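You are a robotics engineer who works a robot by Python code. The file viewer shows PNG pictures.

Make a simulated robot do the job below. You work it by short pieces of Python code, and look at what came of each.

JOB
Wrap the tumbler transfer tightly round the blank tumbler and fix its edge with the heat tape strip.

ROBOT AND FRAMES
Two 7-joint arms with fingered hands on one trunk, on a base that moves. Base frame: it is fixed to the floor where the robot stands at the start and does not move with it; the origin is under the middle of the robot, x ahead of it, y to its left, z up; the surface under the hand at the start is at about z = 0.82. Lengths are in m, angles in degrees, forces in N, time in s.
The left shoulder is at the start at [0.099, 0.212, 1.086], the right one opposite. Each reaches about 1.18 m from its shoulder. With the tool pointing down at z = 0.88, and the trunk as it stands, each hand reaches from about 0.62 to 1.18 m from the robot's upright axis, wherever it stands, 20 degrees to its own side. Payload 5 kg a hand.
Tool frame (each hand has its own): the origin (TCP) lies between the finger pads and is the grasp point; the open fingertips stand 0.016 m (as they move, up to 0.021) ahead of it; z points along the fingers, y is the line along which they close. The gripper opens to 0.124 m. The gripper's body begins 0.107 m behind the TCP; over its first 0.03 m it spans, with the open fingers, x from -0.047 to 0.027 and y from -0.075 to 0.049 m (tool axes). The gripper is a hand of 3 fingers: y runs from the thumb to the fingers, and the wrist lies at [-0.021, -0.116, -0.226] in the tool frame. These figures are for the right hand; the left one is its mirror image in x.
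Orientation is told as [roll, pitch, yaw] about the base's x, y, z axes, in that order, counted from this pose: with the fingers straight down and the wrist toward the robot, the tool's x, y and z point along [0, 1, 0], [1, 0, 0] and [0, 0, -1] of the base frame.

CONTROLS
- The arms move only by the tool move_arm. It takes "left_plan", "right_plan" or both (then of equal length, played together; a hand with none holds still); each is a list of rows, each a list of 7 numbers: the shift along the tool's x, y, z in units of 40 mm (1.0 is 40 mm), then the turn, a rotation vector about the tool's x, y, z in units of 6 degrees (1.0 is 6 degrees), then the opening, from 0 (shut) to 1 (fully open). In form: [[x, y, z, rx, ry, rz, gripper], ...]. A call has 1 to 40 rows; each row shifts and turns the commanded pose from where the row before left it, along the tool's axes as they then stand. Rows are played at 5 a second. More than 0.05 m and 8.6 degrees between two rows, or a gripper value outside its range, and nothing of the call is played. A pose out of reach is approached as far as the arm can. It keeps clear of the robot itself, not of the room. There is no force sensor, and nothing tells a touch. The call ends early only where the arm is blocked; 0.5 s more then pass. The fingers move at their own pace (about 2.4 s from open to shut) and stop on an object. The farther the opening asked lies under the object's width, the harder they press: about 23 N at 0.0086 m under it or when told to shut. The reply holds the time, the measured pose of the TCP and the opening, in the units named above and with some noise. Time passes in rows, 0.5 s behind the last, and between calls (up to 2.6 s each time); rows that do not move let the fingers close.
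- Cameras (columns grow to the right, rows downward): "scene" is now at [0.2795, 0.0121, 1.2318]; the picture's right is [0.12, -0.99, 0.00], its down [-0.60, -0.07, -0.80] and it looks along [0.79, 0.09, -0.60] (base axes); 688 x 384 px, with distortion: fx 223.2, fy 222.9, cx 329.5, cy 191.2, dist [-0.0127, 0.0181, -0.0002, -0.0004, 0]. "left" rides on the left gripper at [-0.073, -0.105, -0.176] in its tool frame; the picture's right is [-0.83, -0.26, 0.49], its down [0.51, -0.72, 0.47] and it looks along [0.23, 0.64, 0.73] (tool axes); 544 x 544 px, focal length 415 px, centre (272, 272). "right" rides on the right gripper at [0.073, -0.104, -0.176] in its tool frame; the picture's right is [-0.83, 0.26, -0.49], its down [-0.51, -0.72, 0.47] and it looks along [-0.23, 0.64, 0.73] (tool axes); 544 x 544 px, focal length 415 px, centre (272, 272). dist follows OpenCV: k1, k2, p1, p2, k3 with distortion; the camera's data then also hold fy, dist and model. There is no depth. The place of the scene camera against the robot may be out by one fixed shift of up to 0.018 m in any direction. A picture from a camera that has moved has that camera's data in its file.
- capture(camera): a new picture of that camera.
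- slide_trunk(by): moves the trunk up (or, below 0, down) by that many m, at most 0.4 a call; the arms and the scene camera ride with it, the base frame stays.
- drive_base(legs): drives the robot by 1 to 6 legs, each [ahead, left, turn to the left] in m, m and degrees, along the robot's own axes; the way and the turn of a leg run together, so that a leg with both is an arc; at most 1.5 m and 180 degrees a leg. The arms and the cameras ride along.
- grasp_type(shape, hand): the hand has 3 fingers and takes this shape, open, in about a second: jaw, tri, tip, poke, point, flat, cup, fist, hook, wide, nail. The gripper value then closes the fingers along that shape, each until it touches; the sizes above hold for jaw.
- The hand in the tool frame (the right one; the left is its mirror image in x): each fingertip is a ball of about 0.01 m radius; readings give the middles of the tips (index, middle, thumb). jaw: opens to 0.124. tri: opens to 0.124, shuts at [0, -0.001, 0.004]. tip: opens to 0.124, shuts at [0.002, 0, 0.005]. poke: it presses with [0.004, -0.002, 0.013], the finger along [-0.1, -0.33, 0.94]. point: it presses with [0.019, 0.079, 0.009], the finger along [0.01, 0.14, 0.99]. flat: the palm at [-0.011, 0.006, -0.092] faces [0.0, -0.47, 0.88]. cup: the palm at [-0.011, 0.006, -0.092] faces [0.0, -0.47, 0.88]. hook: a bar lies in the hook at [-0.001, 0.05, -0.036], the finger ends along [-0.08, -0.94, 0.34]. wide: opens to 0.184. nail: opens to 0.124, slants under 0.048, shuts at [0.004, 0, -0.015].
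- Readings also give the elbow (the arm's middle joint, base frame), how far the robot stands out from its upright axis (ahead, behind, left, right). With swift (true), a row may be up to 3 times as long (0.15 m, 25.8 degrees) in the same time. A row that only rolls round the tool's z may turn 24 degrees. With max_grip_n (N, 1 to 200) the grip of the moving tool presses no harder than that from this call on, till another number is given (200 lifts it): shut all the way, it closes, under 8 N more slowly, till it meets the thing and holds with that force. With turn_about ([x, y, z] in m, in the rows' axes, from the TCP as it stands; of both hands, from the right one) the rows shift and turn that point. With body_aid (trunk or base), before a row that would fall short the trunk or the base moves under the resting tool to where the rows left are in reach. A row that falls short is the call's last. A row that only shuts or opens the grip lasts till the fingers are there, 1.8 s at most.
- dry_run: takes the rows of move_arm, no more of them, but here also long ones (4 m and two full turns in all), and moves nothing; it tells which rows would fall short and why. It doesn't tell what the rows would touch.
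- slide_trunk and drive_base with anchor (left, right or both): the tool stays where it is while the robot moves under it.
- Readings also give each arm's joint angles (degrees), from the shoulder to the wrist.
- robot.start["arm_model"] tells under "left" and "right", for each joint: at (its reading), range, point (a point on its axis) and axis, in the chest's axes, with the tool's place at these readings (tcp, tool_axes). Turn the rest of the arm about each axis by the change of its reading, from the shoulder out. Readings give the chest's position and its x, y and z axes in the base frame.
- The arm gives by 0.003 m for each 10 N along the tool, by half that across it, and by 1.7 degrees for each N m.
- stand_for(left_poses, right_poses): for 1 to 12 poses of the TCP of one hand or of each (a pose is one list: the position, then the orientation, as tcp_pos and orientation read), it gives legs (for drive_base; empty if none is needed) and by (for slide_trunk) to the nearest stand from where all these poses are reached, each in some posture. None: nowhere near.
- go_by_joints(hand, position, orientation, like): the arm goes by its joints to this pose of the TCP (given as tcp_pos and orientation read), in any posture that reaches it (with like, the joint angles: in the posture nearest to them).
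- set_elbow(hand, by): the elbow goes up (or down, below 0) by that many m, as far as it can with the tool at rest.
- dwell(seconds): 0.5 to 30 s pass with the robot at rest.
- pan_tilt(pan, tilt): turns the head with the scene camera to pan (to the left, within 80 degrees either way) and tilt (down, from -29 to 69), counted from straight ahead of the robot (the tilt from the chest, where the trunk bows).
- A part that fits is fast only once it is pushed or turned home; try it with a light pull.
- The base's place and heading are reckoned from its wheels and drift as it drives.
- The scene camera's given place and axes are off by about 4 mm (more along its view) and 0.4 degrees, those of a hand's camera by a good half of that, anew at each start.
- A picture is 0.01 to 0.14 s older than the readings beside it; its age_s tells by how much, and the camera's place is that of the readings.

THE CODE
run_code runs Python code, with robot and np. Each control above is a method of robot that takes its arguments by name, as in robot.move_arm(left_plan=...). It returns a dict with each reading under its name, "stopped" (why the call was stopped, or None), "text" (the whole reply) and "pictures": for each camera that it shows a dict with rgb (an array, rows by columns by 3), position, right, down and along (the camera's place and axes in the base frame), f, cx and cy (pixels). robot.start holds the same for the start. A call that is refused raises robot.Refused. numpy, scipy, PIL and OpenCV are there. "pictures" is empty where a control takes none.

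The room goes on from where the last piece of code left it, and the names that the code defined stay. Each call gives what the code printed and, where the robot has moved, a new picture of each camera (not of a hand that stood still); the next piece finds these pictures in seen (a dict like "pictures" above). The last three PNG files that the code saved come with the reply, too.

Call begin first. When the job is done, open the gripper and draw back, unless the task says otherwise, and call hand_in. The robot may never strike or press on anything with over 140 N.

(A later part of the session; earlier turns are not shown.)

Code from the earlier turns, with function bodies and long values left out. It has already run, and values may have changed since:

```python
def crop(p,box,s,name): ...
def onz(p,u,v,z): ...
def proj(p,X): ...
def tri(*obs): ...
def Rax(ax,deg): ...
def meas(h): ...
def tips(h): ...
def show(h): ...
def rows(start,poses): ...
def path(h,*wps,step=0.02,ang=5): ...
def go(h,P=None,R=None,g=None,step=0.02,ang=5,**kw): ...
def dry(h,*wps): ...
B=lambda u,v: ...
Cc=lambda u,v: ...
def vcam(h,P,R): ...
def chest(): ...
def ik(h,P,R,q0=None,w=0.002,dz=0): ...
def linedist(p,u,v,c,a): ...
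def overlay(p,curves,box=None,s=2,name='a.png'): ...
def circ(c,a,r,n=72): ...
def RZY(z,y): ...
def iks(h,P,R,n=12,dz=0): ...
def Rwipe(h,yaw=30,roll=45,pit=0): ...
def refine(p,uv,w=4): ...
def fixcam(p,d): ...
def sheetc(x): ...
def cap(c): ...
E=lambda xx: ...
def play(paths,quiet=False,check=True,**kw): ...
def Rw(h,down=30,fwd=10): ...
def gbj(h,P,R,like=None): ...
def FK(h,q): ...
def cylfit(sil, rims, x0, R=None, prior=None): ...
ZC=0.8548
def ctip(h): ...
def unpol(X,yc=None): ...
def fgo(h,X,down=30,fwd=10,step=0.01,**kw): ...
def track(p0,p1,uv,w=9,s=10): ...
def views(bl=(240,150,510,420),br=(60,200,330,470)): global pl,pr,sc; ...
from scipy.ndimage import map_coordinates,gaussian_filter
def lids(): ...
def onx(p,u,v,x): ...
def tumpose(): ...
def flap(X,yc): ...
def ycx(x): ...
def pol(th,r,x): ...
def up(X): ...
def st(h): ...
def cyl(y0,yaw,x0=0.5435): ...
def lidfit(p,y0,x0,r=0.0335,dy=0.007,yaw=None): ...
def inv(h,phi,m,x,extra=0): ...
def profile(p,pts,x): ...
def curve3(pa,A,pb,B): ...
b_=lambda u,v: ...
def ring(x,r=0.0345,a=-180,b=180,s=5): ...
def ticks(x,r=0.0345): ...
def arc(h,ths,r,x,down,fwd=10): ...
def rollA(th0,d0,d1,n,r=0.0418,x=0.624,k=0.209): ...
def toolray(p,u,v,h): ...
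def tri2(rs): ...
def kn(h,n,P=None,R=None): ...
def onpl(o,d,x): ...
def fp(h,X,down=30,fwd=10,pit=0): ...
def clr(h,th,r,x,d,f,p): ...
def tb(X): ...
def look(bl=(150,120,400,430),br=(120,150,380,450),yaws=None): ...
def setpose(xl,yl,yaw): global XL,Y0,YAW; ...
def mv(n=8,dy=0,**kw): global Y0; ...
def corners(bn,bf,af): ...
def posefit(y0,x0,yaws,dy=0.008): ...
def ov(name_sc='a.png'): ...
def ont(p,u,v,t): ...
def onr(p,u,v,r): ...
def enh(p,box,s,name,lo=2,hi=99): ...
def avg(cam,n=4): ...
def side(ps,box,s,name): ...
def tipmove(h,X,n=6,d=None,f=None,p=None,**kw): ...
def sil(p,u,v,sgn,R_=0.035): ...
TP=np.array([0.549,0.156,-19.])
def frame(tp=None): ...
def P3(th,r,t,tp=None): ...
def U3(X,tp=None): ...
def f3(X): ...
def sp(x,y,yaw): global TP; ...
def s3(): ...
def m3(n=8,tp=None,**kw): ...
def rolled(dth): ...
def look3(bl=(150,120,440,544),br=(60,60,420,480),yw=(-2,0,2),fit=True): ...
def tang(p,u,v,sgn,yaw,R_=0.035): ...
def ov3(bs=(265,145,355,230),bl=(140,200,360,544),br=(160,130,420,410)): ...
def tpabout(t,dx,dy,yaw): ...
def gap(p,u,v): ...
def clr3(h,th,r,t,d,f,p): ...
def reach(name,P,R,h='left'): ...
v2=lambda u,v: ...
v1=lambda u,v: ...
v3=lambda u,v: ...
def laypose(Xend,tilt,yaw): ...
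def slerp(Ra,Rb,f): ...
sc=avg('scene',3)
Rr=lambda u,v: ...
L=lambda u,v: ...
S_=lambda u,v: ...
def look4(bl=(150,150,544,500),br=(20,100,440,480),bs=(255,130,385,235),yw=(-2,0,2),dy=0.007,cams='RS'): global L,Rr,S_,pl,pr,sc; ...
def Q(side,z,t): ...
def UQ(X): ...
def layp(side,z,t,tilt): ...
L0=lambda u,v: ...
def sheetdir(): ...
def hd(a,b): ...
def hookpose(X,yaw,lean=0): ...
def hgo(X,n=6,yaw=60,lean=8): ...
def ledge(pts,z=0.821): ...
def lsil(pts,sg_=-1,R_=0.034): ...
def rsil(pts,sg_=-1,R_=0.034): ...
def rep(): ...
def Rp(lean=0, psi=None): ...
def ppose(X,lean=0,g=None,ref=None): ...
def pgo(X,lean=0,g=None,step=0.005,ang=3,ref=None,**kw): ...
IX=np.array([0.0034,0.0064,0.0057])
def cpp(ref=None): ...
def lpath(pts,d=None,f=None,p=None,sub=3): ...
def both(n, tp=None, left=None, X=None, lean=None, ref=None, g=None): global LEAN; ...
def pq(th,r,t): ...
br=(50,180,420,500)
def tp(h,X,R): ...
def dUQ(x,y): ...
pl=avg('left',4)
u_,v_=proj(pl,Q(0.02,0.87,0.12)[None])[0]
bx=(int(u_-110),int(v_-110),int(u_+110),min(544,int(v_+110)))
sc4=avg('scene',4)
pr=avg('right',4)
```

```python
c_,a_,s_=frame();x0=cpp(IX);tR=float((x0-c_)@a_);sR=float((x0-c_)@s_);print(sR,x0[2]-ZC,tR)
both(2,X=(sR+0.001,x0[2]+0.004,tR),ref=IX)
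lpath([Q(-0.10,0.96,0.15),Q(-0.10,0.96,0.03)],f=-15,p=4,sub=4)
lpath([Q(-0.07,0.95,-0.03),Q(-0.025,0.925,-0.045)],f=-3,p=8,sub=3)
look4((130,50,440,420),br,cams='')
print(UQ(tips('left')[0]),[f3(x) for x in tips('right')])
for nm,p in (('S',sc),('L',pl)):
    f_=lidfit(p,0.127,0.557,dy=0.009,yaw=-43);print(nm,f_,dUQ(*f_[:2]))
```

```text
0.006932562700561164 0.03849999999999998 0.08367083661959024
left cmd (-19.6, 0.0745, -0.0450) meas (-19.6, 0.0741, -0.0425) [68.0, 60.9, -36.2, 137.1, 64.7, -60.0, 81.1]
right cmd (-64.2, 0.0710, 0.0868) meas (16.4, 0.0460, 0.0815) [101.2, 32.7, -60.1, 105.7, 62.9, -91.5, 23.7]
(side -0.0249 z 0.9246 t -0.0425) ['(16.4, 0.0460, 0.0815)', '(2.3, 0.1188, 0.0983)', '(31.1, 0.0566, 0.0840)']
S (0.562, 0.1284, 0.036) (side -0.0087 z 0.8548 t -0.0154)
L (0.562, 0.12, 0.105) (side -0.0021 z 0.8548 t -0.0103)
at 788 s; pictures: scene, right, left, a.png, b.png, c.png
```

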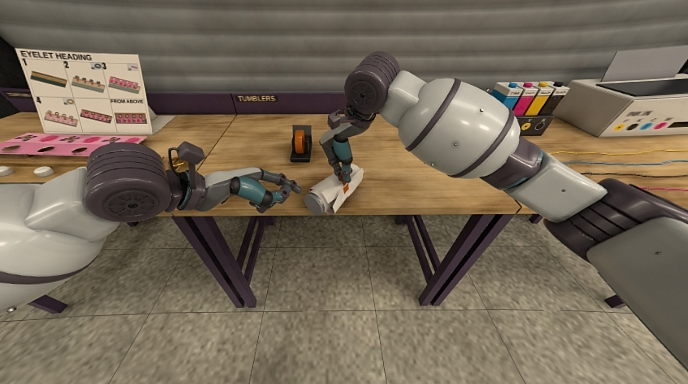

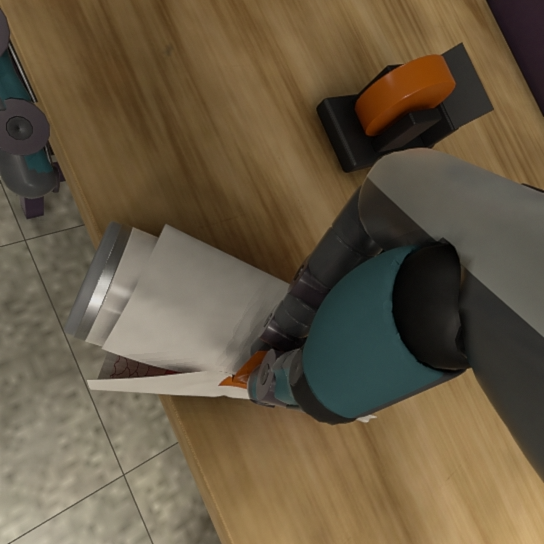

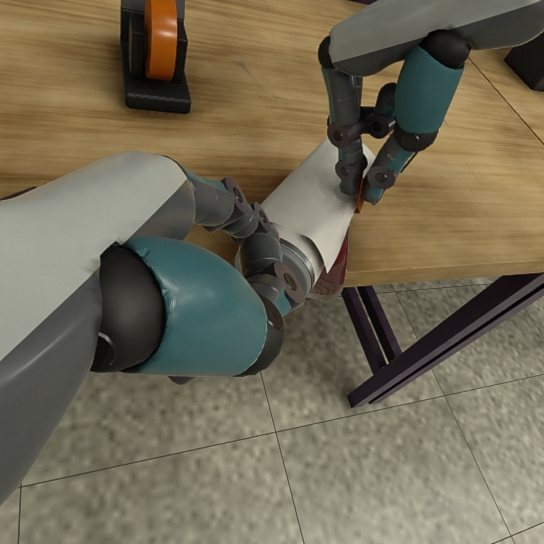

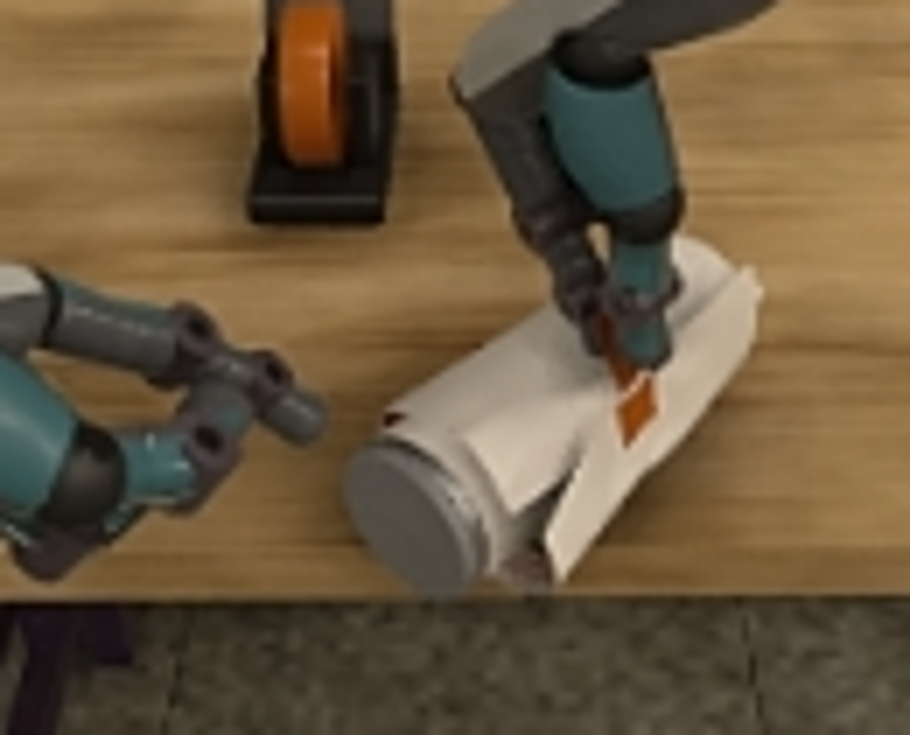

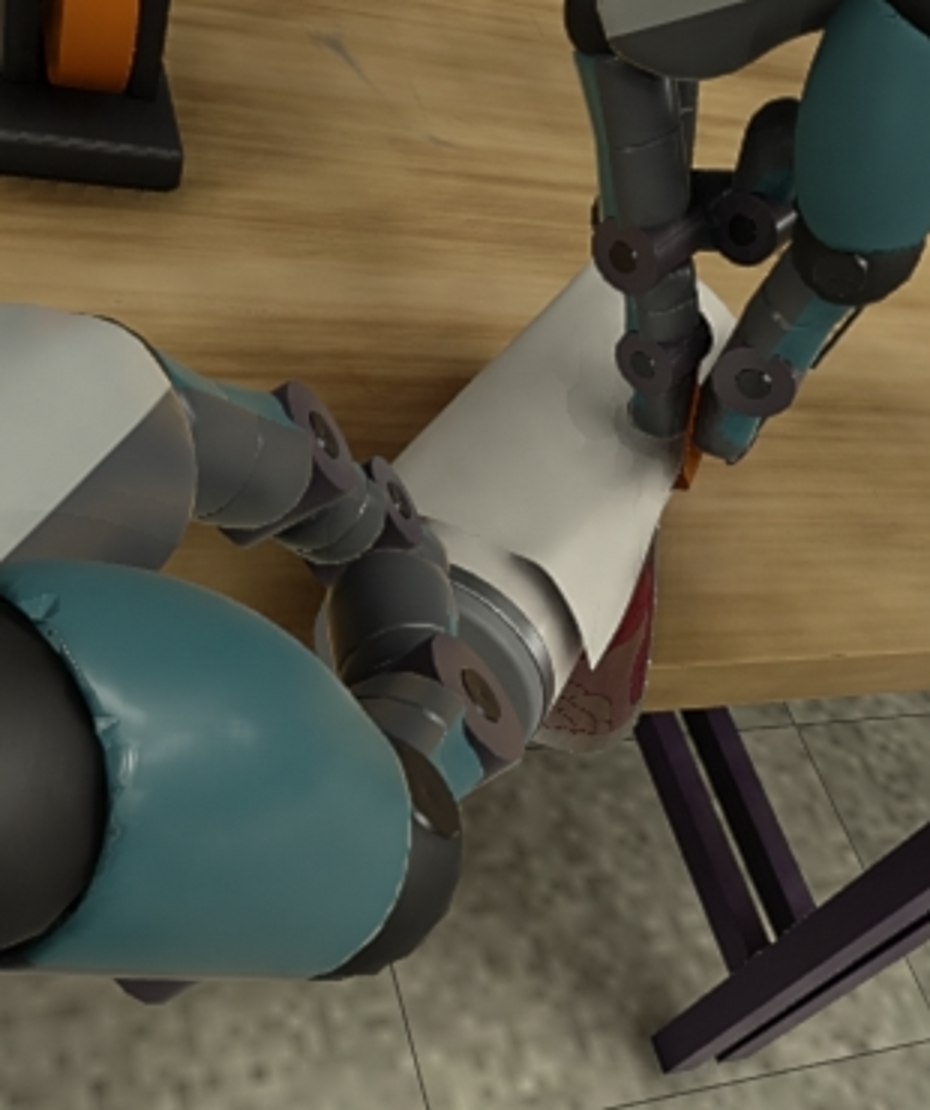

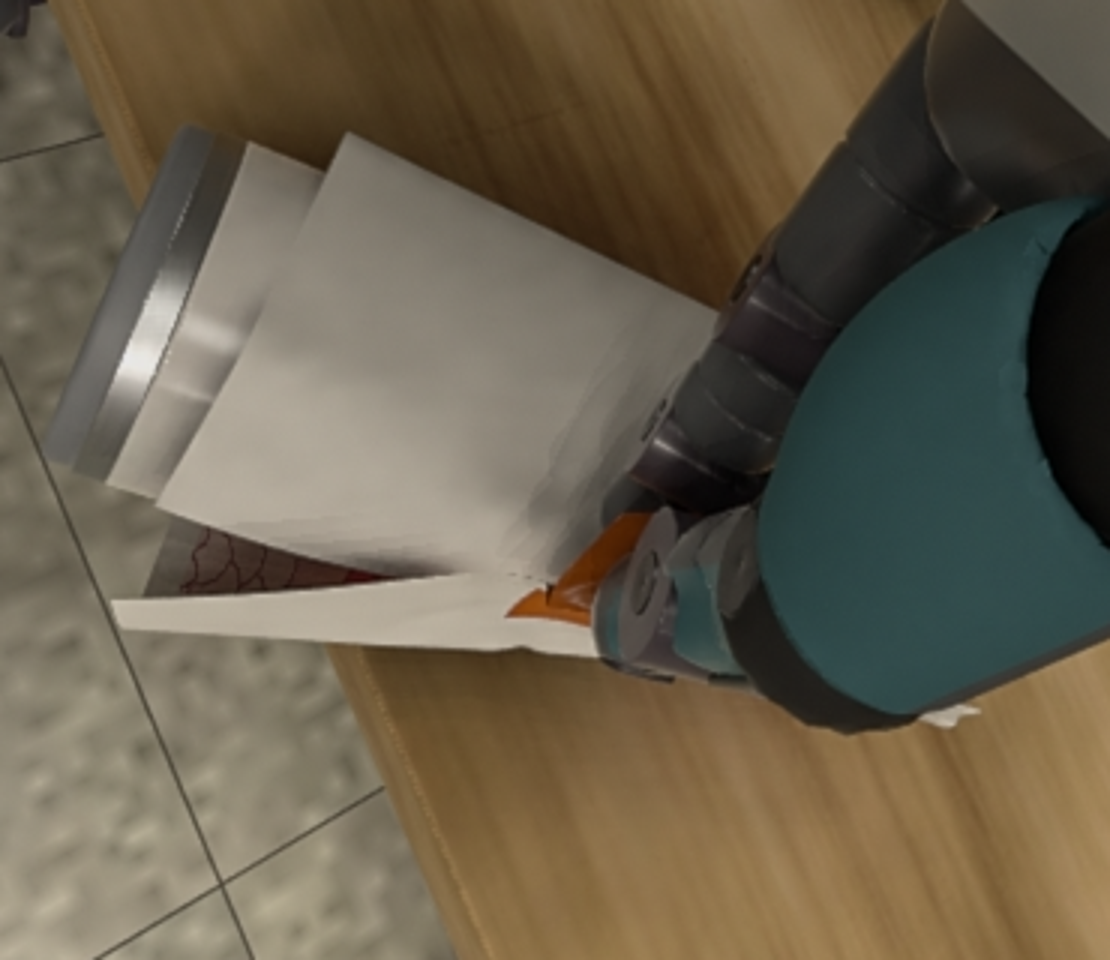

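```python
c_,a_,s_=frame();x0=cpp(IX);tR=float((x0-c_)@a_);sR=float((x0-c_)@s_)
both(3,X=(sR+0.003,x0[2]+0.005,tR),ref=IX)
look4((130,50,440,420),br,cams='')
print([f3(x) for x in tips('right')])
def circfit(p,x0,y0,t0,r,yaws,dx=0.012,dy=0.012,arc=(70,291)):
    im=gaussian_filter(np.log(p['rgb'].astype(float)+20),(0.6,0.6,0));best=[]
    t=np.radians(np.arange(arc[0],arc[1],4))
    for yaw in yaws:
        U=np.stack([0*t,np.sin(t),np.cos(t)],1)@Rax([0,0,1],yaw).T
        for y in np.arange(y0-dy,y0+dy,0.0006):
            for x in np.arange(x0-dx,x0+dx,0.0006):
                c=np.array([x,y,ZC]);a=proj(p,c+U*(r-0.0006))-.5;b=proj(p,c+U*(r+0.0006))-.5
                d=np.sqrt(sum((map_coordinates(im[...,k],a.T[::-1],order=1,mode='nearest')-map_coordinates(im[...,k],b.T[::-1],order=1,mode='nearest'))**2 for k in range(3)))
                best.append((round(np.minimum(d,0.25).mean(),3),round(x,4),round(y,4),yaw))
    return max(best)
print(circfit(sc,0.558,0.124,0,0.0335,(-40,-44,-48,-52),arc=(0,360)))
```

```text
left cmd (-19.6, 0.0745, -0.0450) meas (-19.6, 0.0742, -0.0426) [68.0, 60.9, -36.2, 137.1, 64.7, -60.0, 81.1]
right cmd (-59.5, 0.0707, 0.0868) meas (18.1, 0.0524, 0.0822) [101.4, 33.0, -59.8, 106.1, 63.3, -91.9, 23.7]
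['(18.1, 0.0524, 0.0822)', '(3.7, 0.1247, 0.0990)', '(30.9, 0.0631, 0.0847)']
(np.float64(0.062), np.float64(0.5682), np.float64(0.1312), -48)
at 789 s; pictures: scene, right, a.png, b.png, c.png
```

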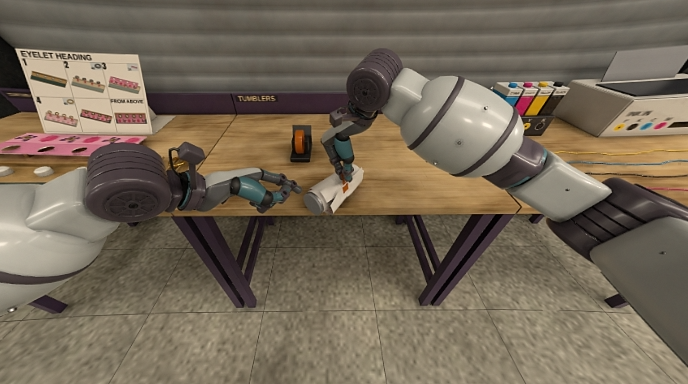

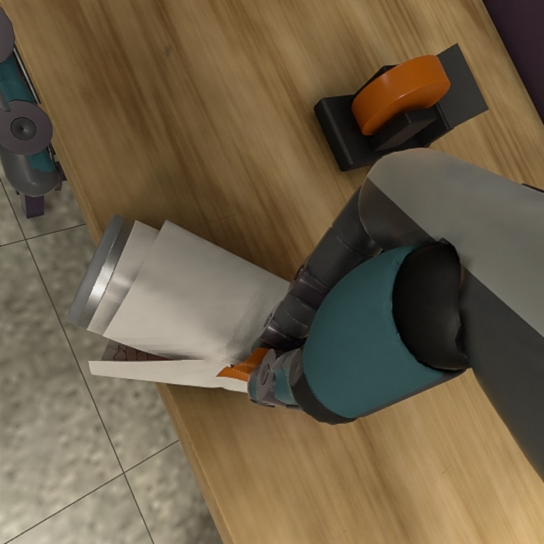

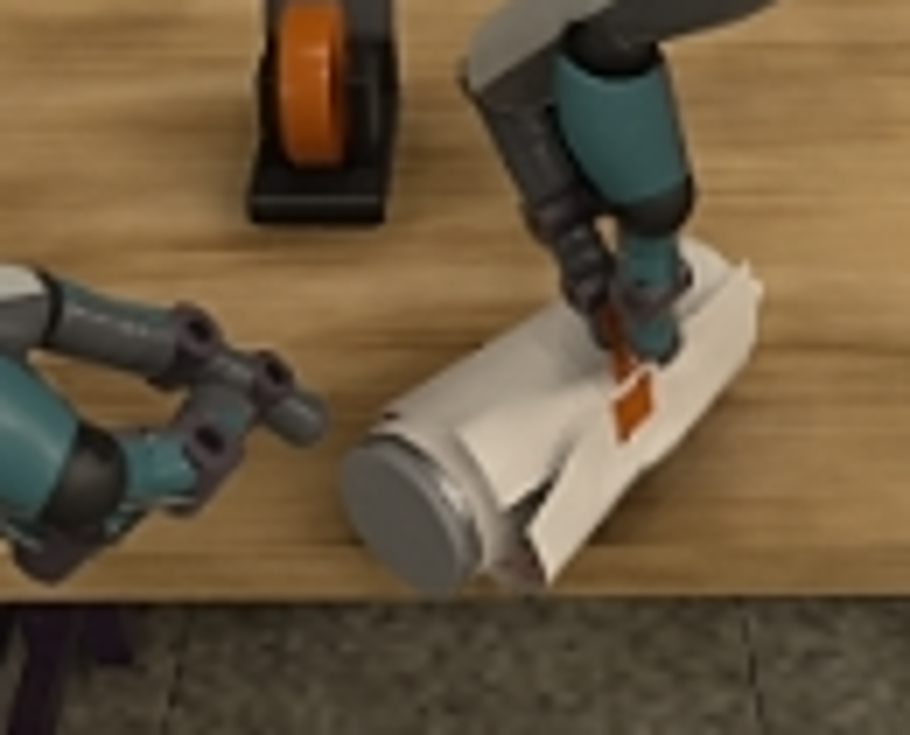

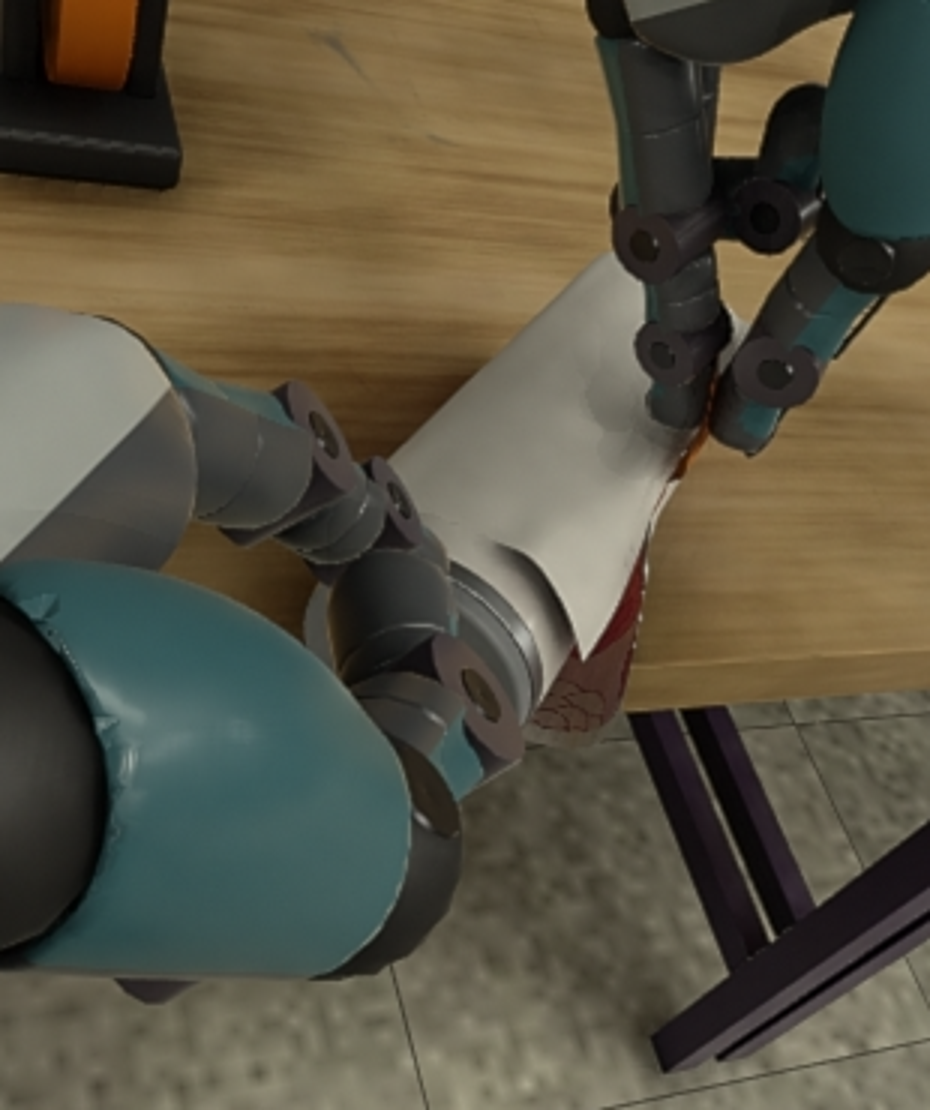

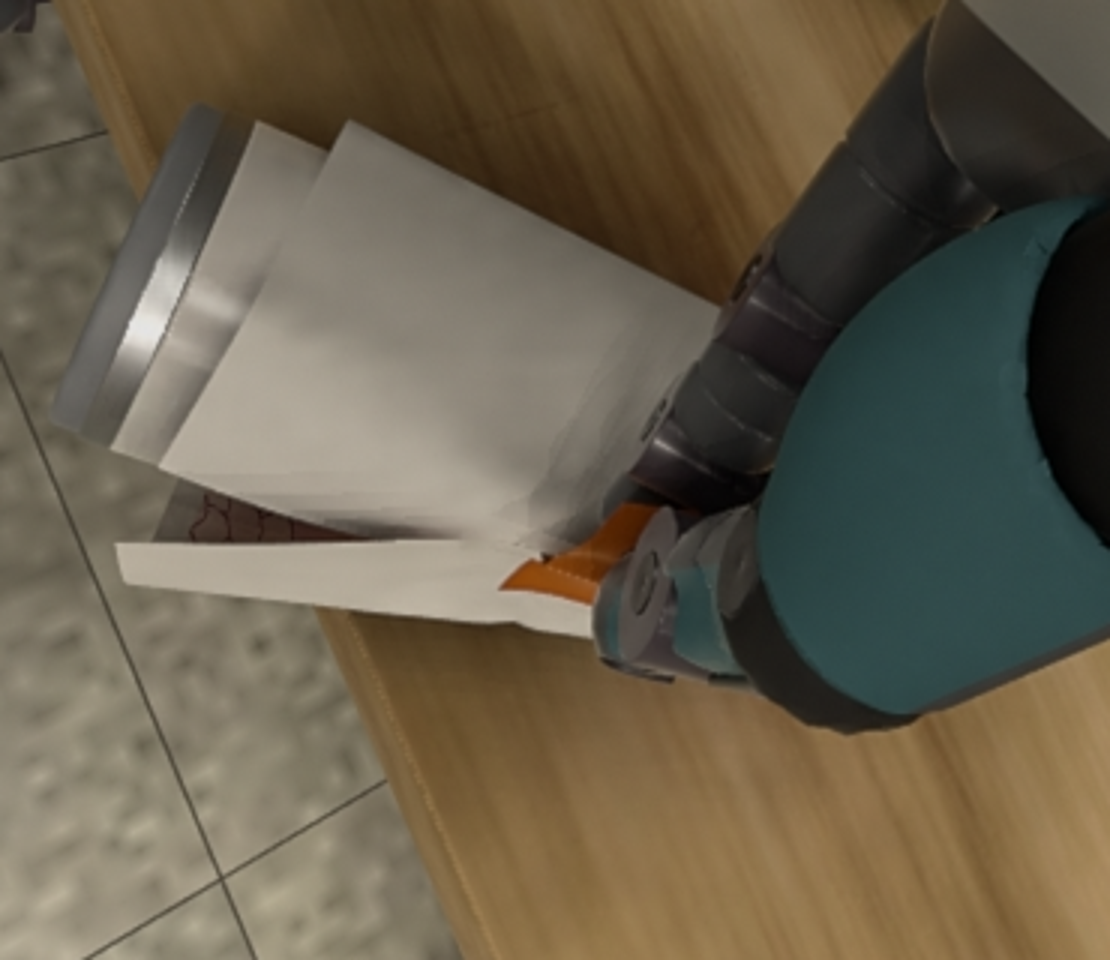

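```python
from scipy.optimize import least_squares
def fitcyl(obs,x0):
    # obs: list of (pic,u,v,t,r): point lies on the circle at axial t with radius r
    th=np.radians(np.arange(0,360,1.0))
    def res(q):
        c,a,s=frame(q);out=[]
        for p,u,v,t,r in obs:
            C=c+a*t+r*(np.sin(th)[:,None]*s+np.cos(th)[:,None]*np.array([0,0,1.]));px=proj(p,C)
            d=np.hypot(px[:,0]-u,px[:,1]-v);i=d.argmin();j=(i+1)%360;k=(i-1)%360;tv=px[j]-px[k];tv/=np.linalg.norm(tv)+1e-9
            out.append(np.cross(np.r_[tv,0],np.r_[np.array([u,v])-px[i],0])[2] if d[i]<3 else d[i])
        return np.array(out)
    r=least_squares(res,x0,x_scale=[0.001,0.001,1],diff_step=None,jac='3-point');return r.x,res(r.x).round(1)
pts={}
for nm,ob in {'Acorner':[Rr(160,468),L(583,660),S_(508,510)],'Bcorner':[Rr(117,544),S_(530,530)],'crease':[Rr(126,583),S_(548,585)],'root':[Rr(540,557),L(678,481)],'Aleft':[Rr(349,120),S_(385,412)]}.items():
    pts[nm]=tri(*ob);print(nm,pts[nm][0].round(4),pts[nm][1])
for yaw in (-44,-48,-52):
    l1=tang(*Rr(258,121),-1,yaw,0.034);l2=tang(*Rr(328,150),-1,yaw,0.034);r1=tang(*Rr(110,449),1,yaw,0.034);r2=tang(*Rr(160,466),1,yaw,0.034)
    print(yaw,l1,l2,r1,r2,hd(l1,l2),hd(r1,r2))
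    a1=tang(*Rr(349,120),-1,yaw,0.0345);a2=tang(*Rr(720,305),-1,yaw,0.0345);b1=tang(*L(392,458),-1,yaw,0.0345);b2=tang(*L(590,268),-1,yaw,0.0345);print('  sheet',a1,a2,hd(a1,a2),b1,b2,hd(b1,b2))
sc4=avg('scene',4);crop(sc4,(298,155,373,222),14,'a.png')
```

```text
Acorner [0.5586 0.0897 0.8743] [0.0008, 0.0019, 0.0013]
Bcorner [0.5472 0.0811 0.8736] [0.0003, 0.0003]
crease [0.5491 0.0743 0.8418] [0.0001, 0.0001]
root [0.6078 0.0486 0.8924] [0.0007, 0.0007]
Aleft [0.6151 0.1388 0.8719] [0.0011, 0.0011]
-44 [0.5779 0.1232] [0.5885 0.1138] [0.578  0.1225] [0.5848 0.116 ] -41.6 -43.7
  sheet [0.5946 0.1181] [0.6576 0.0538] -45.6 [0.6197 0.096 ] [ 0.7165 -0.0073] -46.9
-48 [0.5764 0.1248] [0.587  0.1153] [0.5796 0.1208] [0.5865 0.1143] -41.9 -43.3
  sheet [0.5931 0.1197] [0.6559 0.0556] -45.6 [0.6165 0.0993] [ 0.7112 -0.0018] -46.9
-52 [0.575  0.1265] [0.5856 0.117 ] [0.5812 0.119 ] [0.588  0.1125] -41.9 -43.7
  sheet [0.5917 0.1214] [0.6543 0.0575] -45.6 [0.6138 0.1025] [0.7068 0.0034] -46.8
at 789 s; pictures: a.png
```

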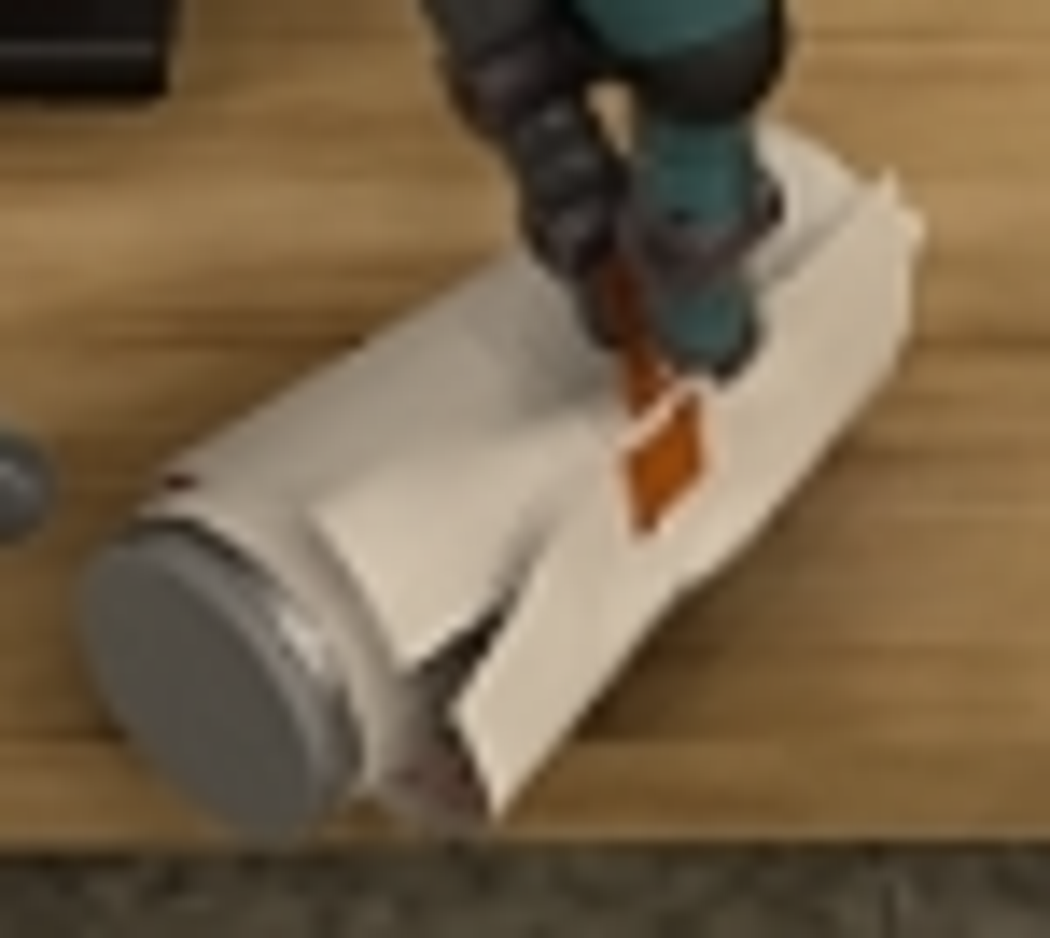

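```python
sp(0.567,0.132,-44)
c_,a_,s_=frame();x0=cpp();print(UQ(x0),[ (k,f3(v[0])) for k,v in pts.items()])
tR=float((x0-c_)@a_);sR=float((x0-c_)@s_)
w=ppose(Q(sR+0.002,x0[2],tR+0.011),10);print(ik('right',w[0],w[1])[:3])
for X_ in (Q(0.002,0.857,-0.025),Q(0.002,0.857,0.008)):
    w=fp('left',X_,44,-6,8);print(ik('left',w[0],w[1])[:3])
both(6,X=(sR+0.002,x0[2],tR+0.011),lean=10)
lpath([Q(-0.002,0.915,-0.028)],f=-6,sub=3);lpath([Q(0.003,0.858,-0.024)],sub=5)
look4((130,50,440,420),br,cams='L')
print(UQ(tips('left')[0]),[f3(x) for x in tips('right')])
```

```text
(side 0.0228 z 0.9048 t 0.1000) [('Acorner', '(61.7, 0.0412, 0.0234)'), ('Bcorner', '(69.5, 0.0537, 0.0211)'), ('crease', '(103.5, 0.0555, 0.0272)'), ('root', '(40.1, 0.0492, 0.0873)'), ('Aleft', '(-66.0, 0.0419, 0.0298)')]
(array([100.,  35., -59., 108.,  59., -90.,  30.]), np.float64(0.0), np.float64(0.0))
(array([ 63.,  60., -40., 133.,  63., -55.,  76.]), np.float64(0.0), np.float64(0.0))
(array([ 66.,  55., -41., 130.,  62., -58.,  76.]), np.float64(0.0), np.float64(0.0))
left cmd (43.2, 0.0044, -0.0240) meas (19.2, 0.0023, -0.0187) [63.9, 58.8, -40.1, 133.2, 62.2, -56.1, 76.6]
right cmd (-53.6, 0.0699, 0.1146) meas (21.6, 0.0548, 0.1103) [100.5, 35.1, -59.4, 108.2, 60.1, -89.7, 30.3]
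L was [  0.567   0.132 -44.   ] now (0.104, 0.5715, 0.125, -46.0)
(side 0.0008 z 0.8570 t -0.0187) ['(21.6, 0.0548, 0.1103)', '(7.6, 0.1271, 0.1269)', '(34.0, 0.0654, 0.1128)']
at 793 s; pictures: scene, right, left, a.png, b.png, c.png
```

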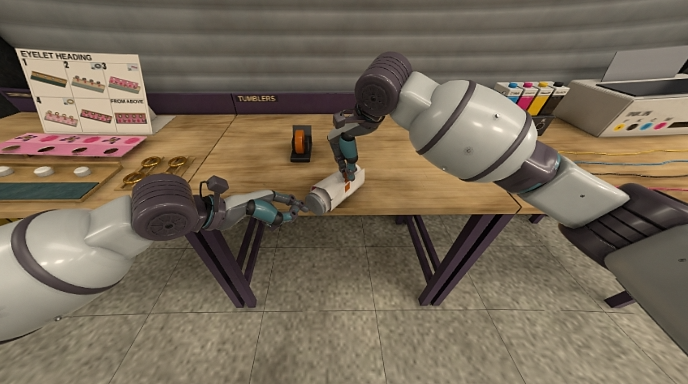

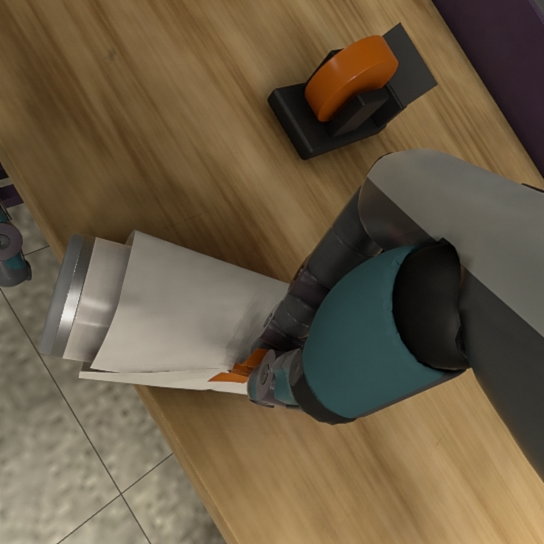

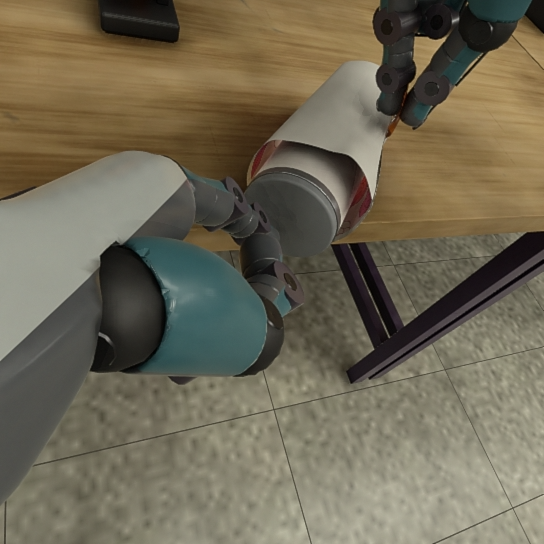

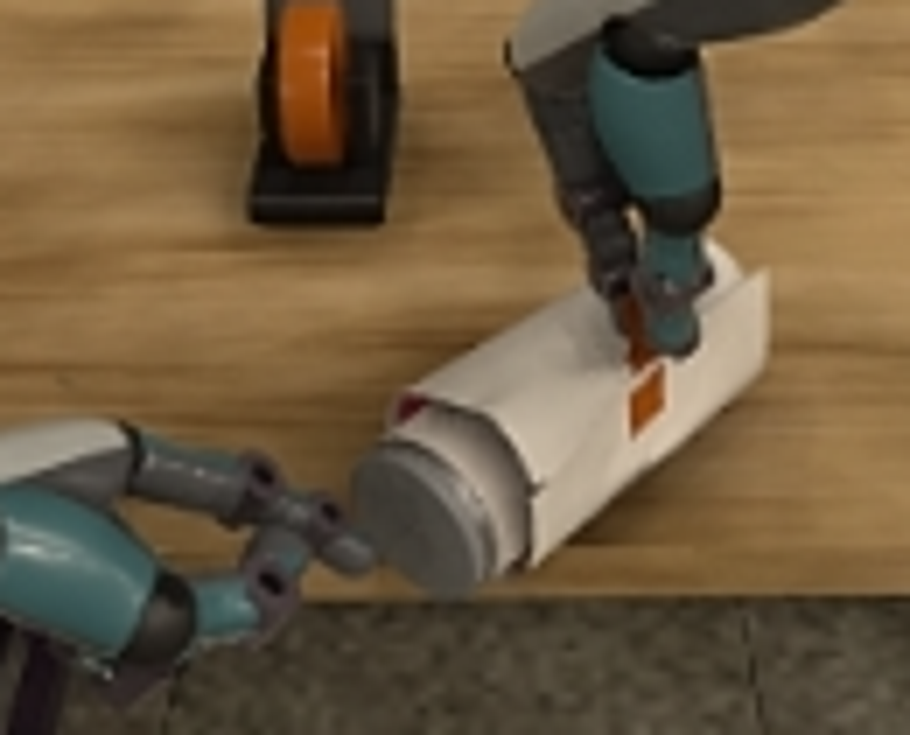

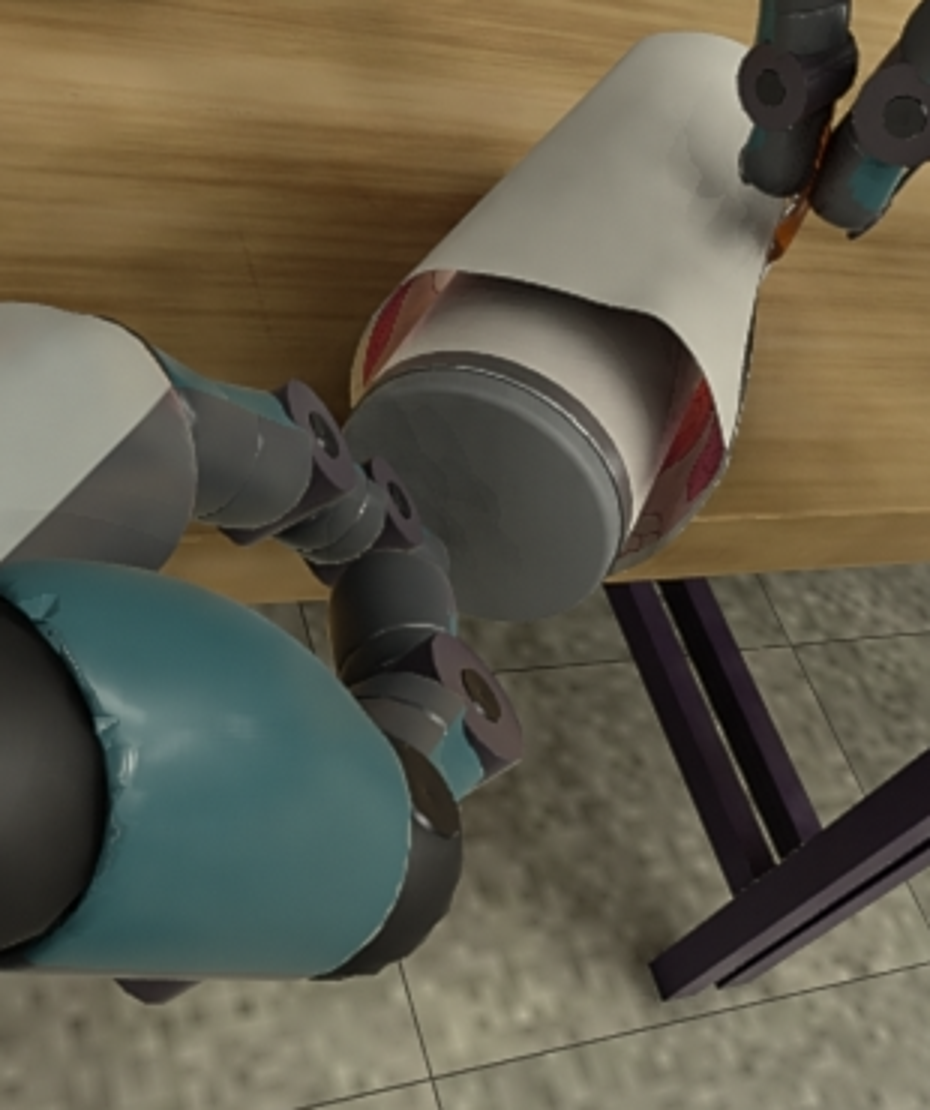

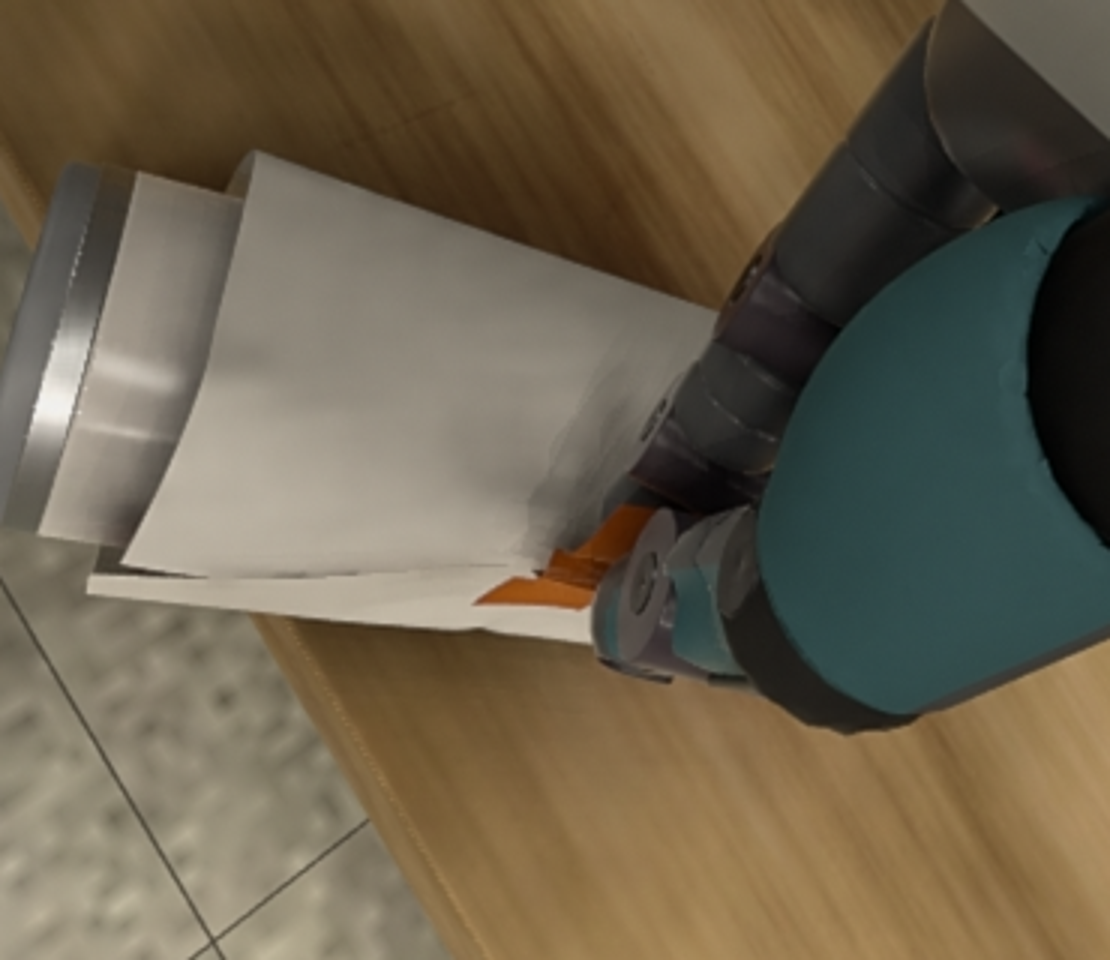

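```python
lpath([Q(0.005,0.857,-0.015)],sub=2);lpath([Q(0.005,0.857,-0.002)],sub=8)
look4((130,50,440,420),(30,180,400,500),cams='')
print(UQ(tips('left')[0]),[f3(x) for x in tips('right')])
```

```text
left cmd (66.3, 0.0055, -0.0020) meas (40.8, 0.0035, 0.0016) [65.7, 55.5, -41.1, 131.6, 60.8, -58.3, 77.1]
right cmd (-53.6, 0.0699, 0.1146) meas (21.6, 0.0548, 0.1106) [100.5, 35.1, -59.5, 108.2, 60.1, -89.7, 30.3]
(side 0.0023 z 0.8574 t 0.0016) ['(21.6, 0.0548, 0.1106)', '(7.7, 0.1271, 0.1272)', '(34.1, 0.0654, 0.1131)']
at 795 s; pictures: scene, left, a.png, b.png, c.png
```

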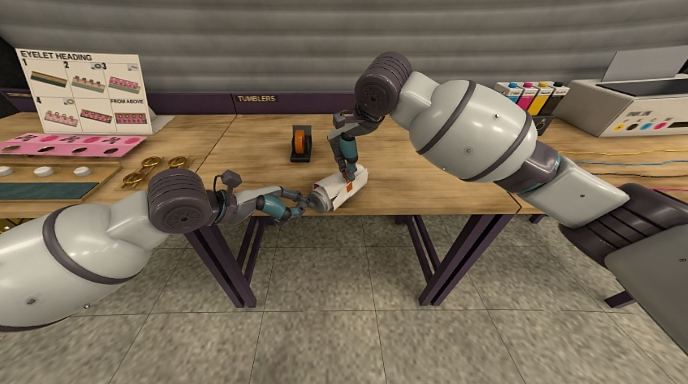

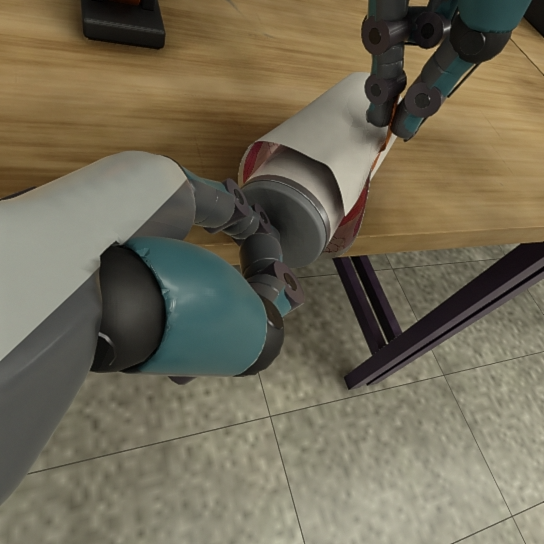

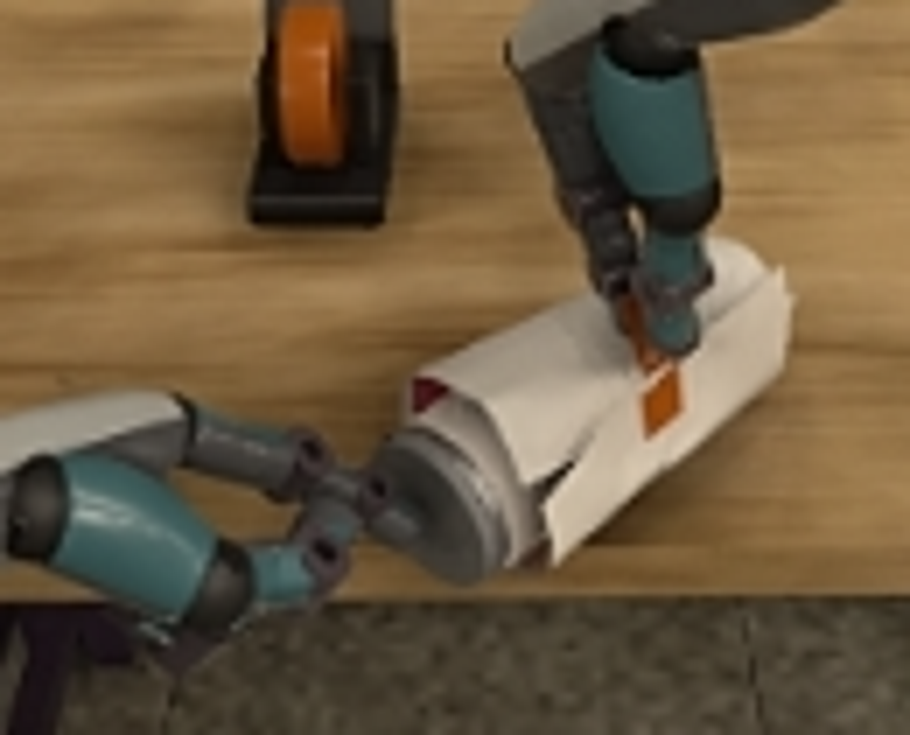

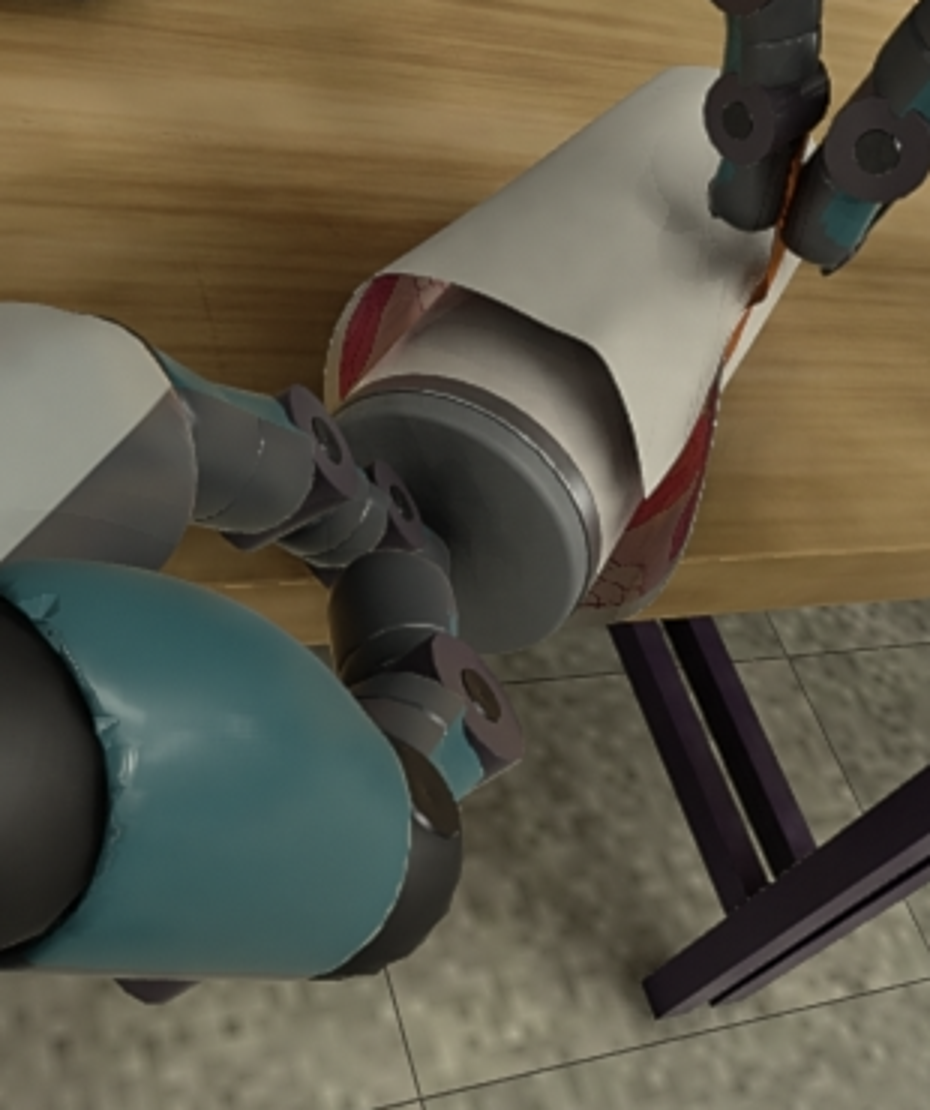

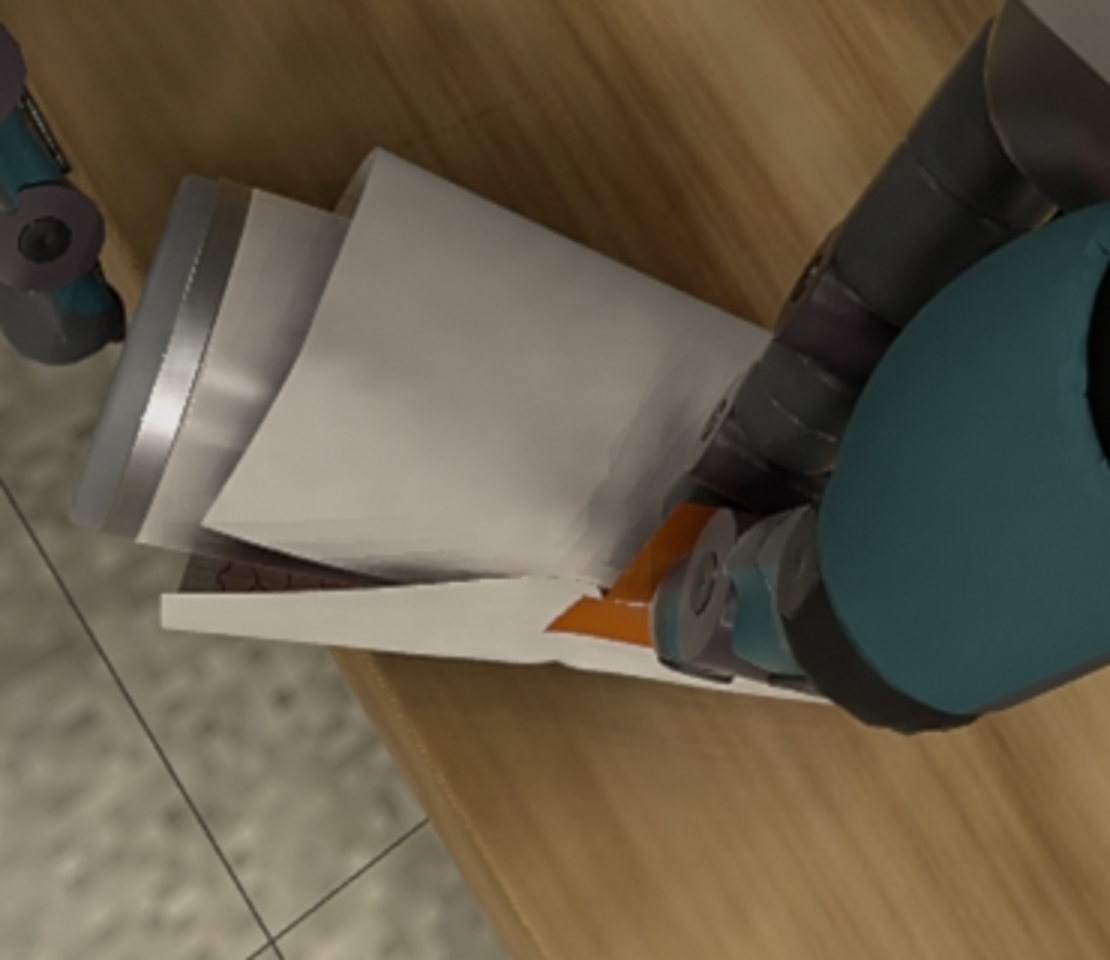

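```python
c_,a_,s_=frame();cc=c_+0.011*a_+0.003*s_;sp(cc[0],cc[1],-44)
c_,a_,s_=frame();x0=cpp();print(UQ(x0));tR=float((x0-c_)@a_);sR=float((x0-c_)@s_)
lpath([Q(0.002,0.857,-0.016)],sub=1)
both(6,X=(sR+0.002,x0[2]+0.007,tR-0.008),lean=4)
look4((130,50,440,420),(30,180,400,500),cams='')
print(UQ(tips('left')[0]),[f3(x) for x in tips('right')])
```

```text
(side 0.0218 z 0.9048 t 0.1000)
left cmd (42.3, 0.0030, -0.0160) meas (-32.0, 0.0026, -0.0131) [65.4, 55.9, -40.9, 131.8, 60.9, -58.0, 77.1]
right cmd (-45.4, 0.0812, 0.0956) meas (18.3, 0.0616, 0.0919) [98.1, 37.5, -57.4, 112.6, 57.8, -85.2, 32.0]
(side -0.0014 z 0.8570 t -0.0131) ['(18.3, 0.0616, 0.0919)', '(10.3, 0.1355, 0.1081)', '(32.3, 0.0695, 0.0948)']
at 798 s; pictures: scene, right, left, a.png, b.png, c.png
```

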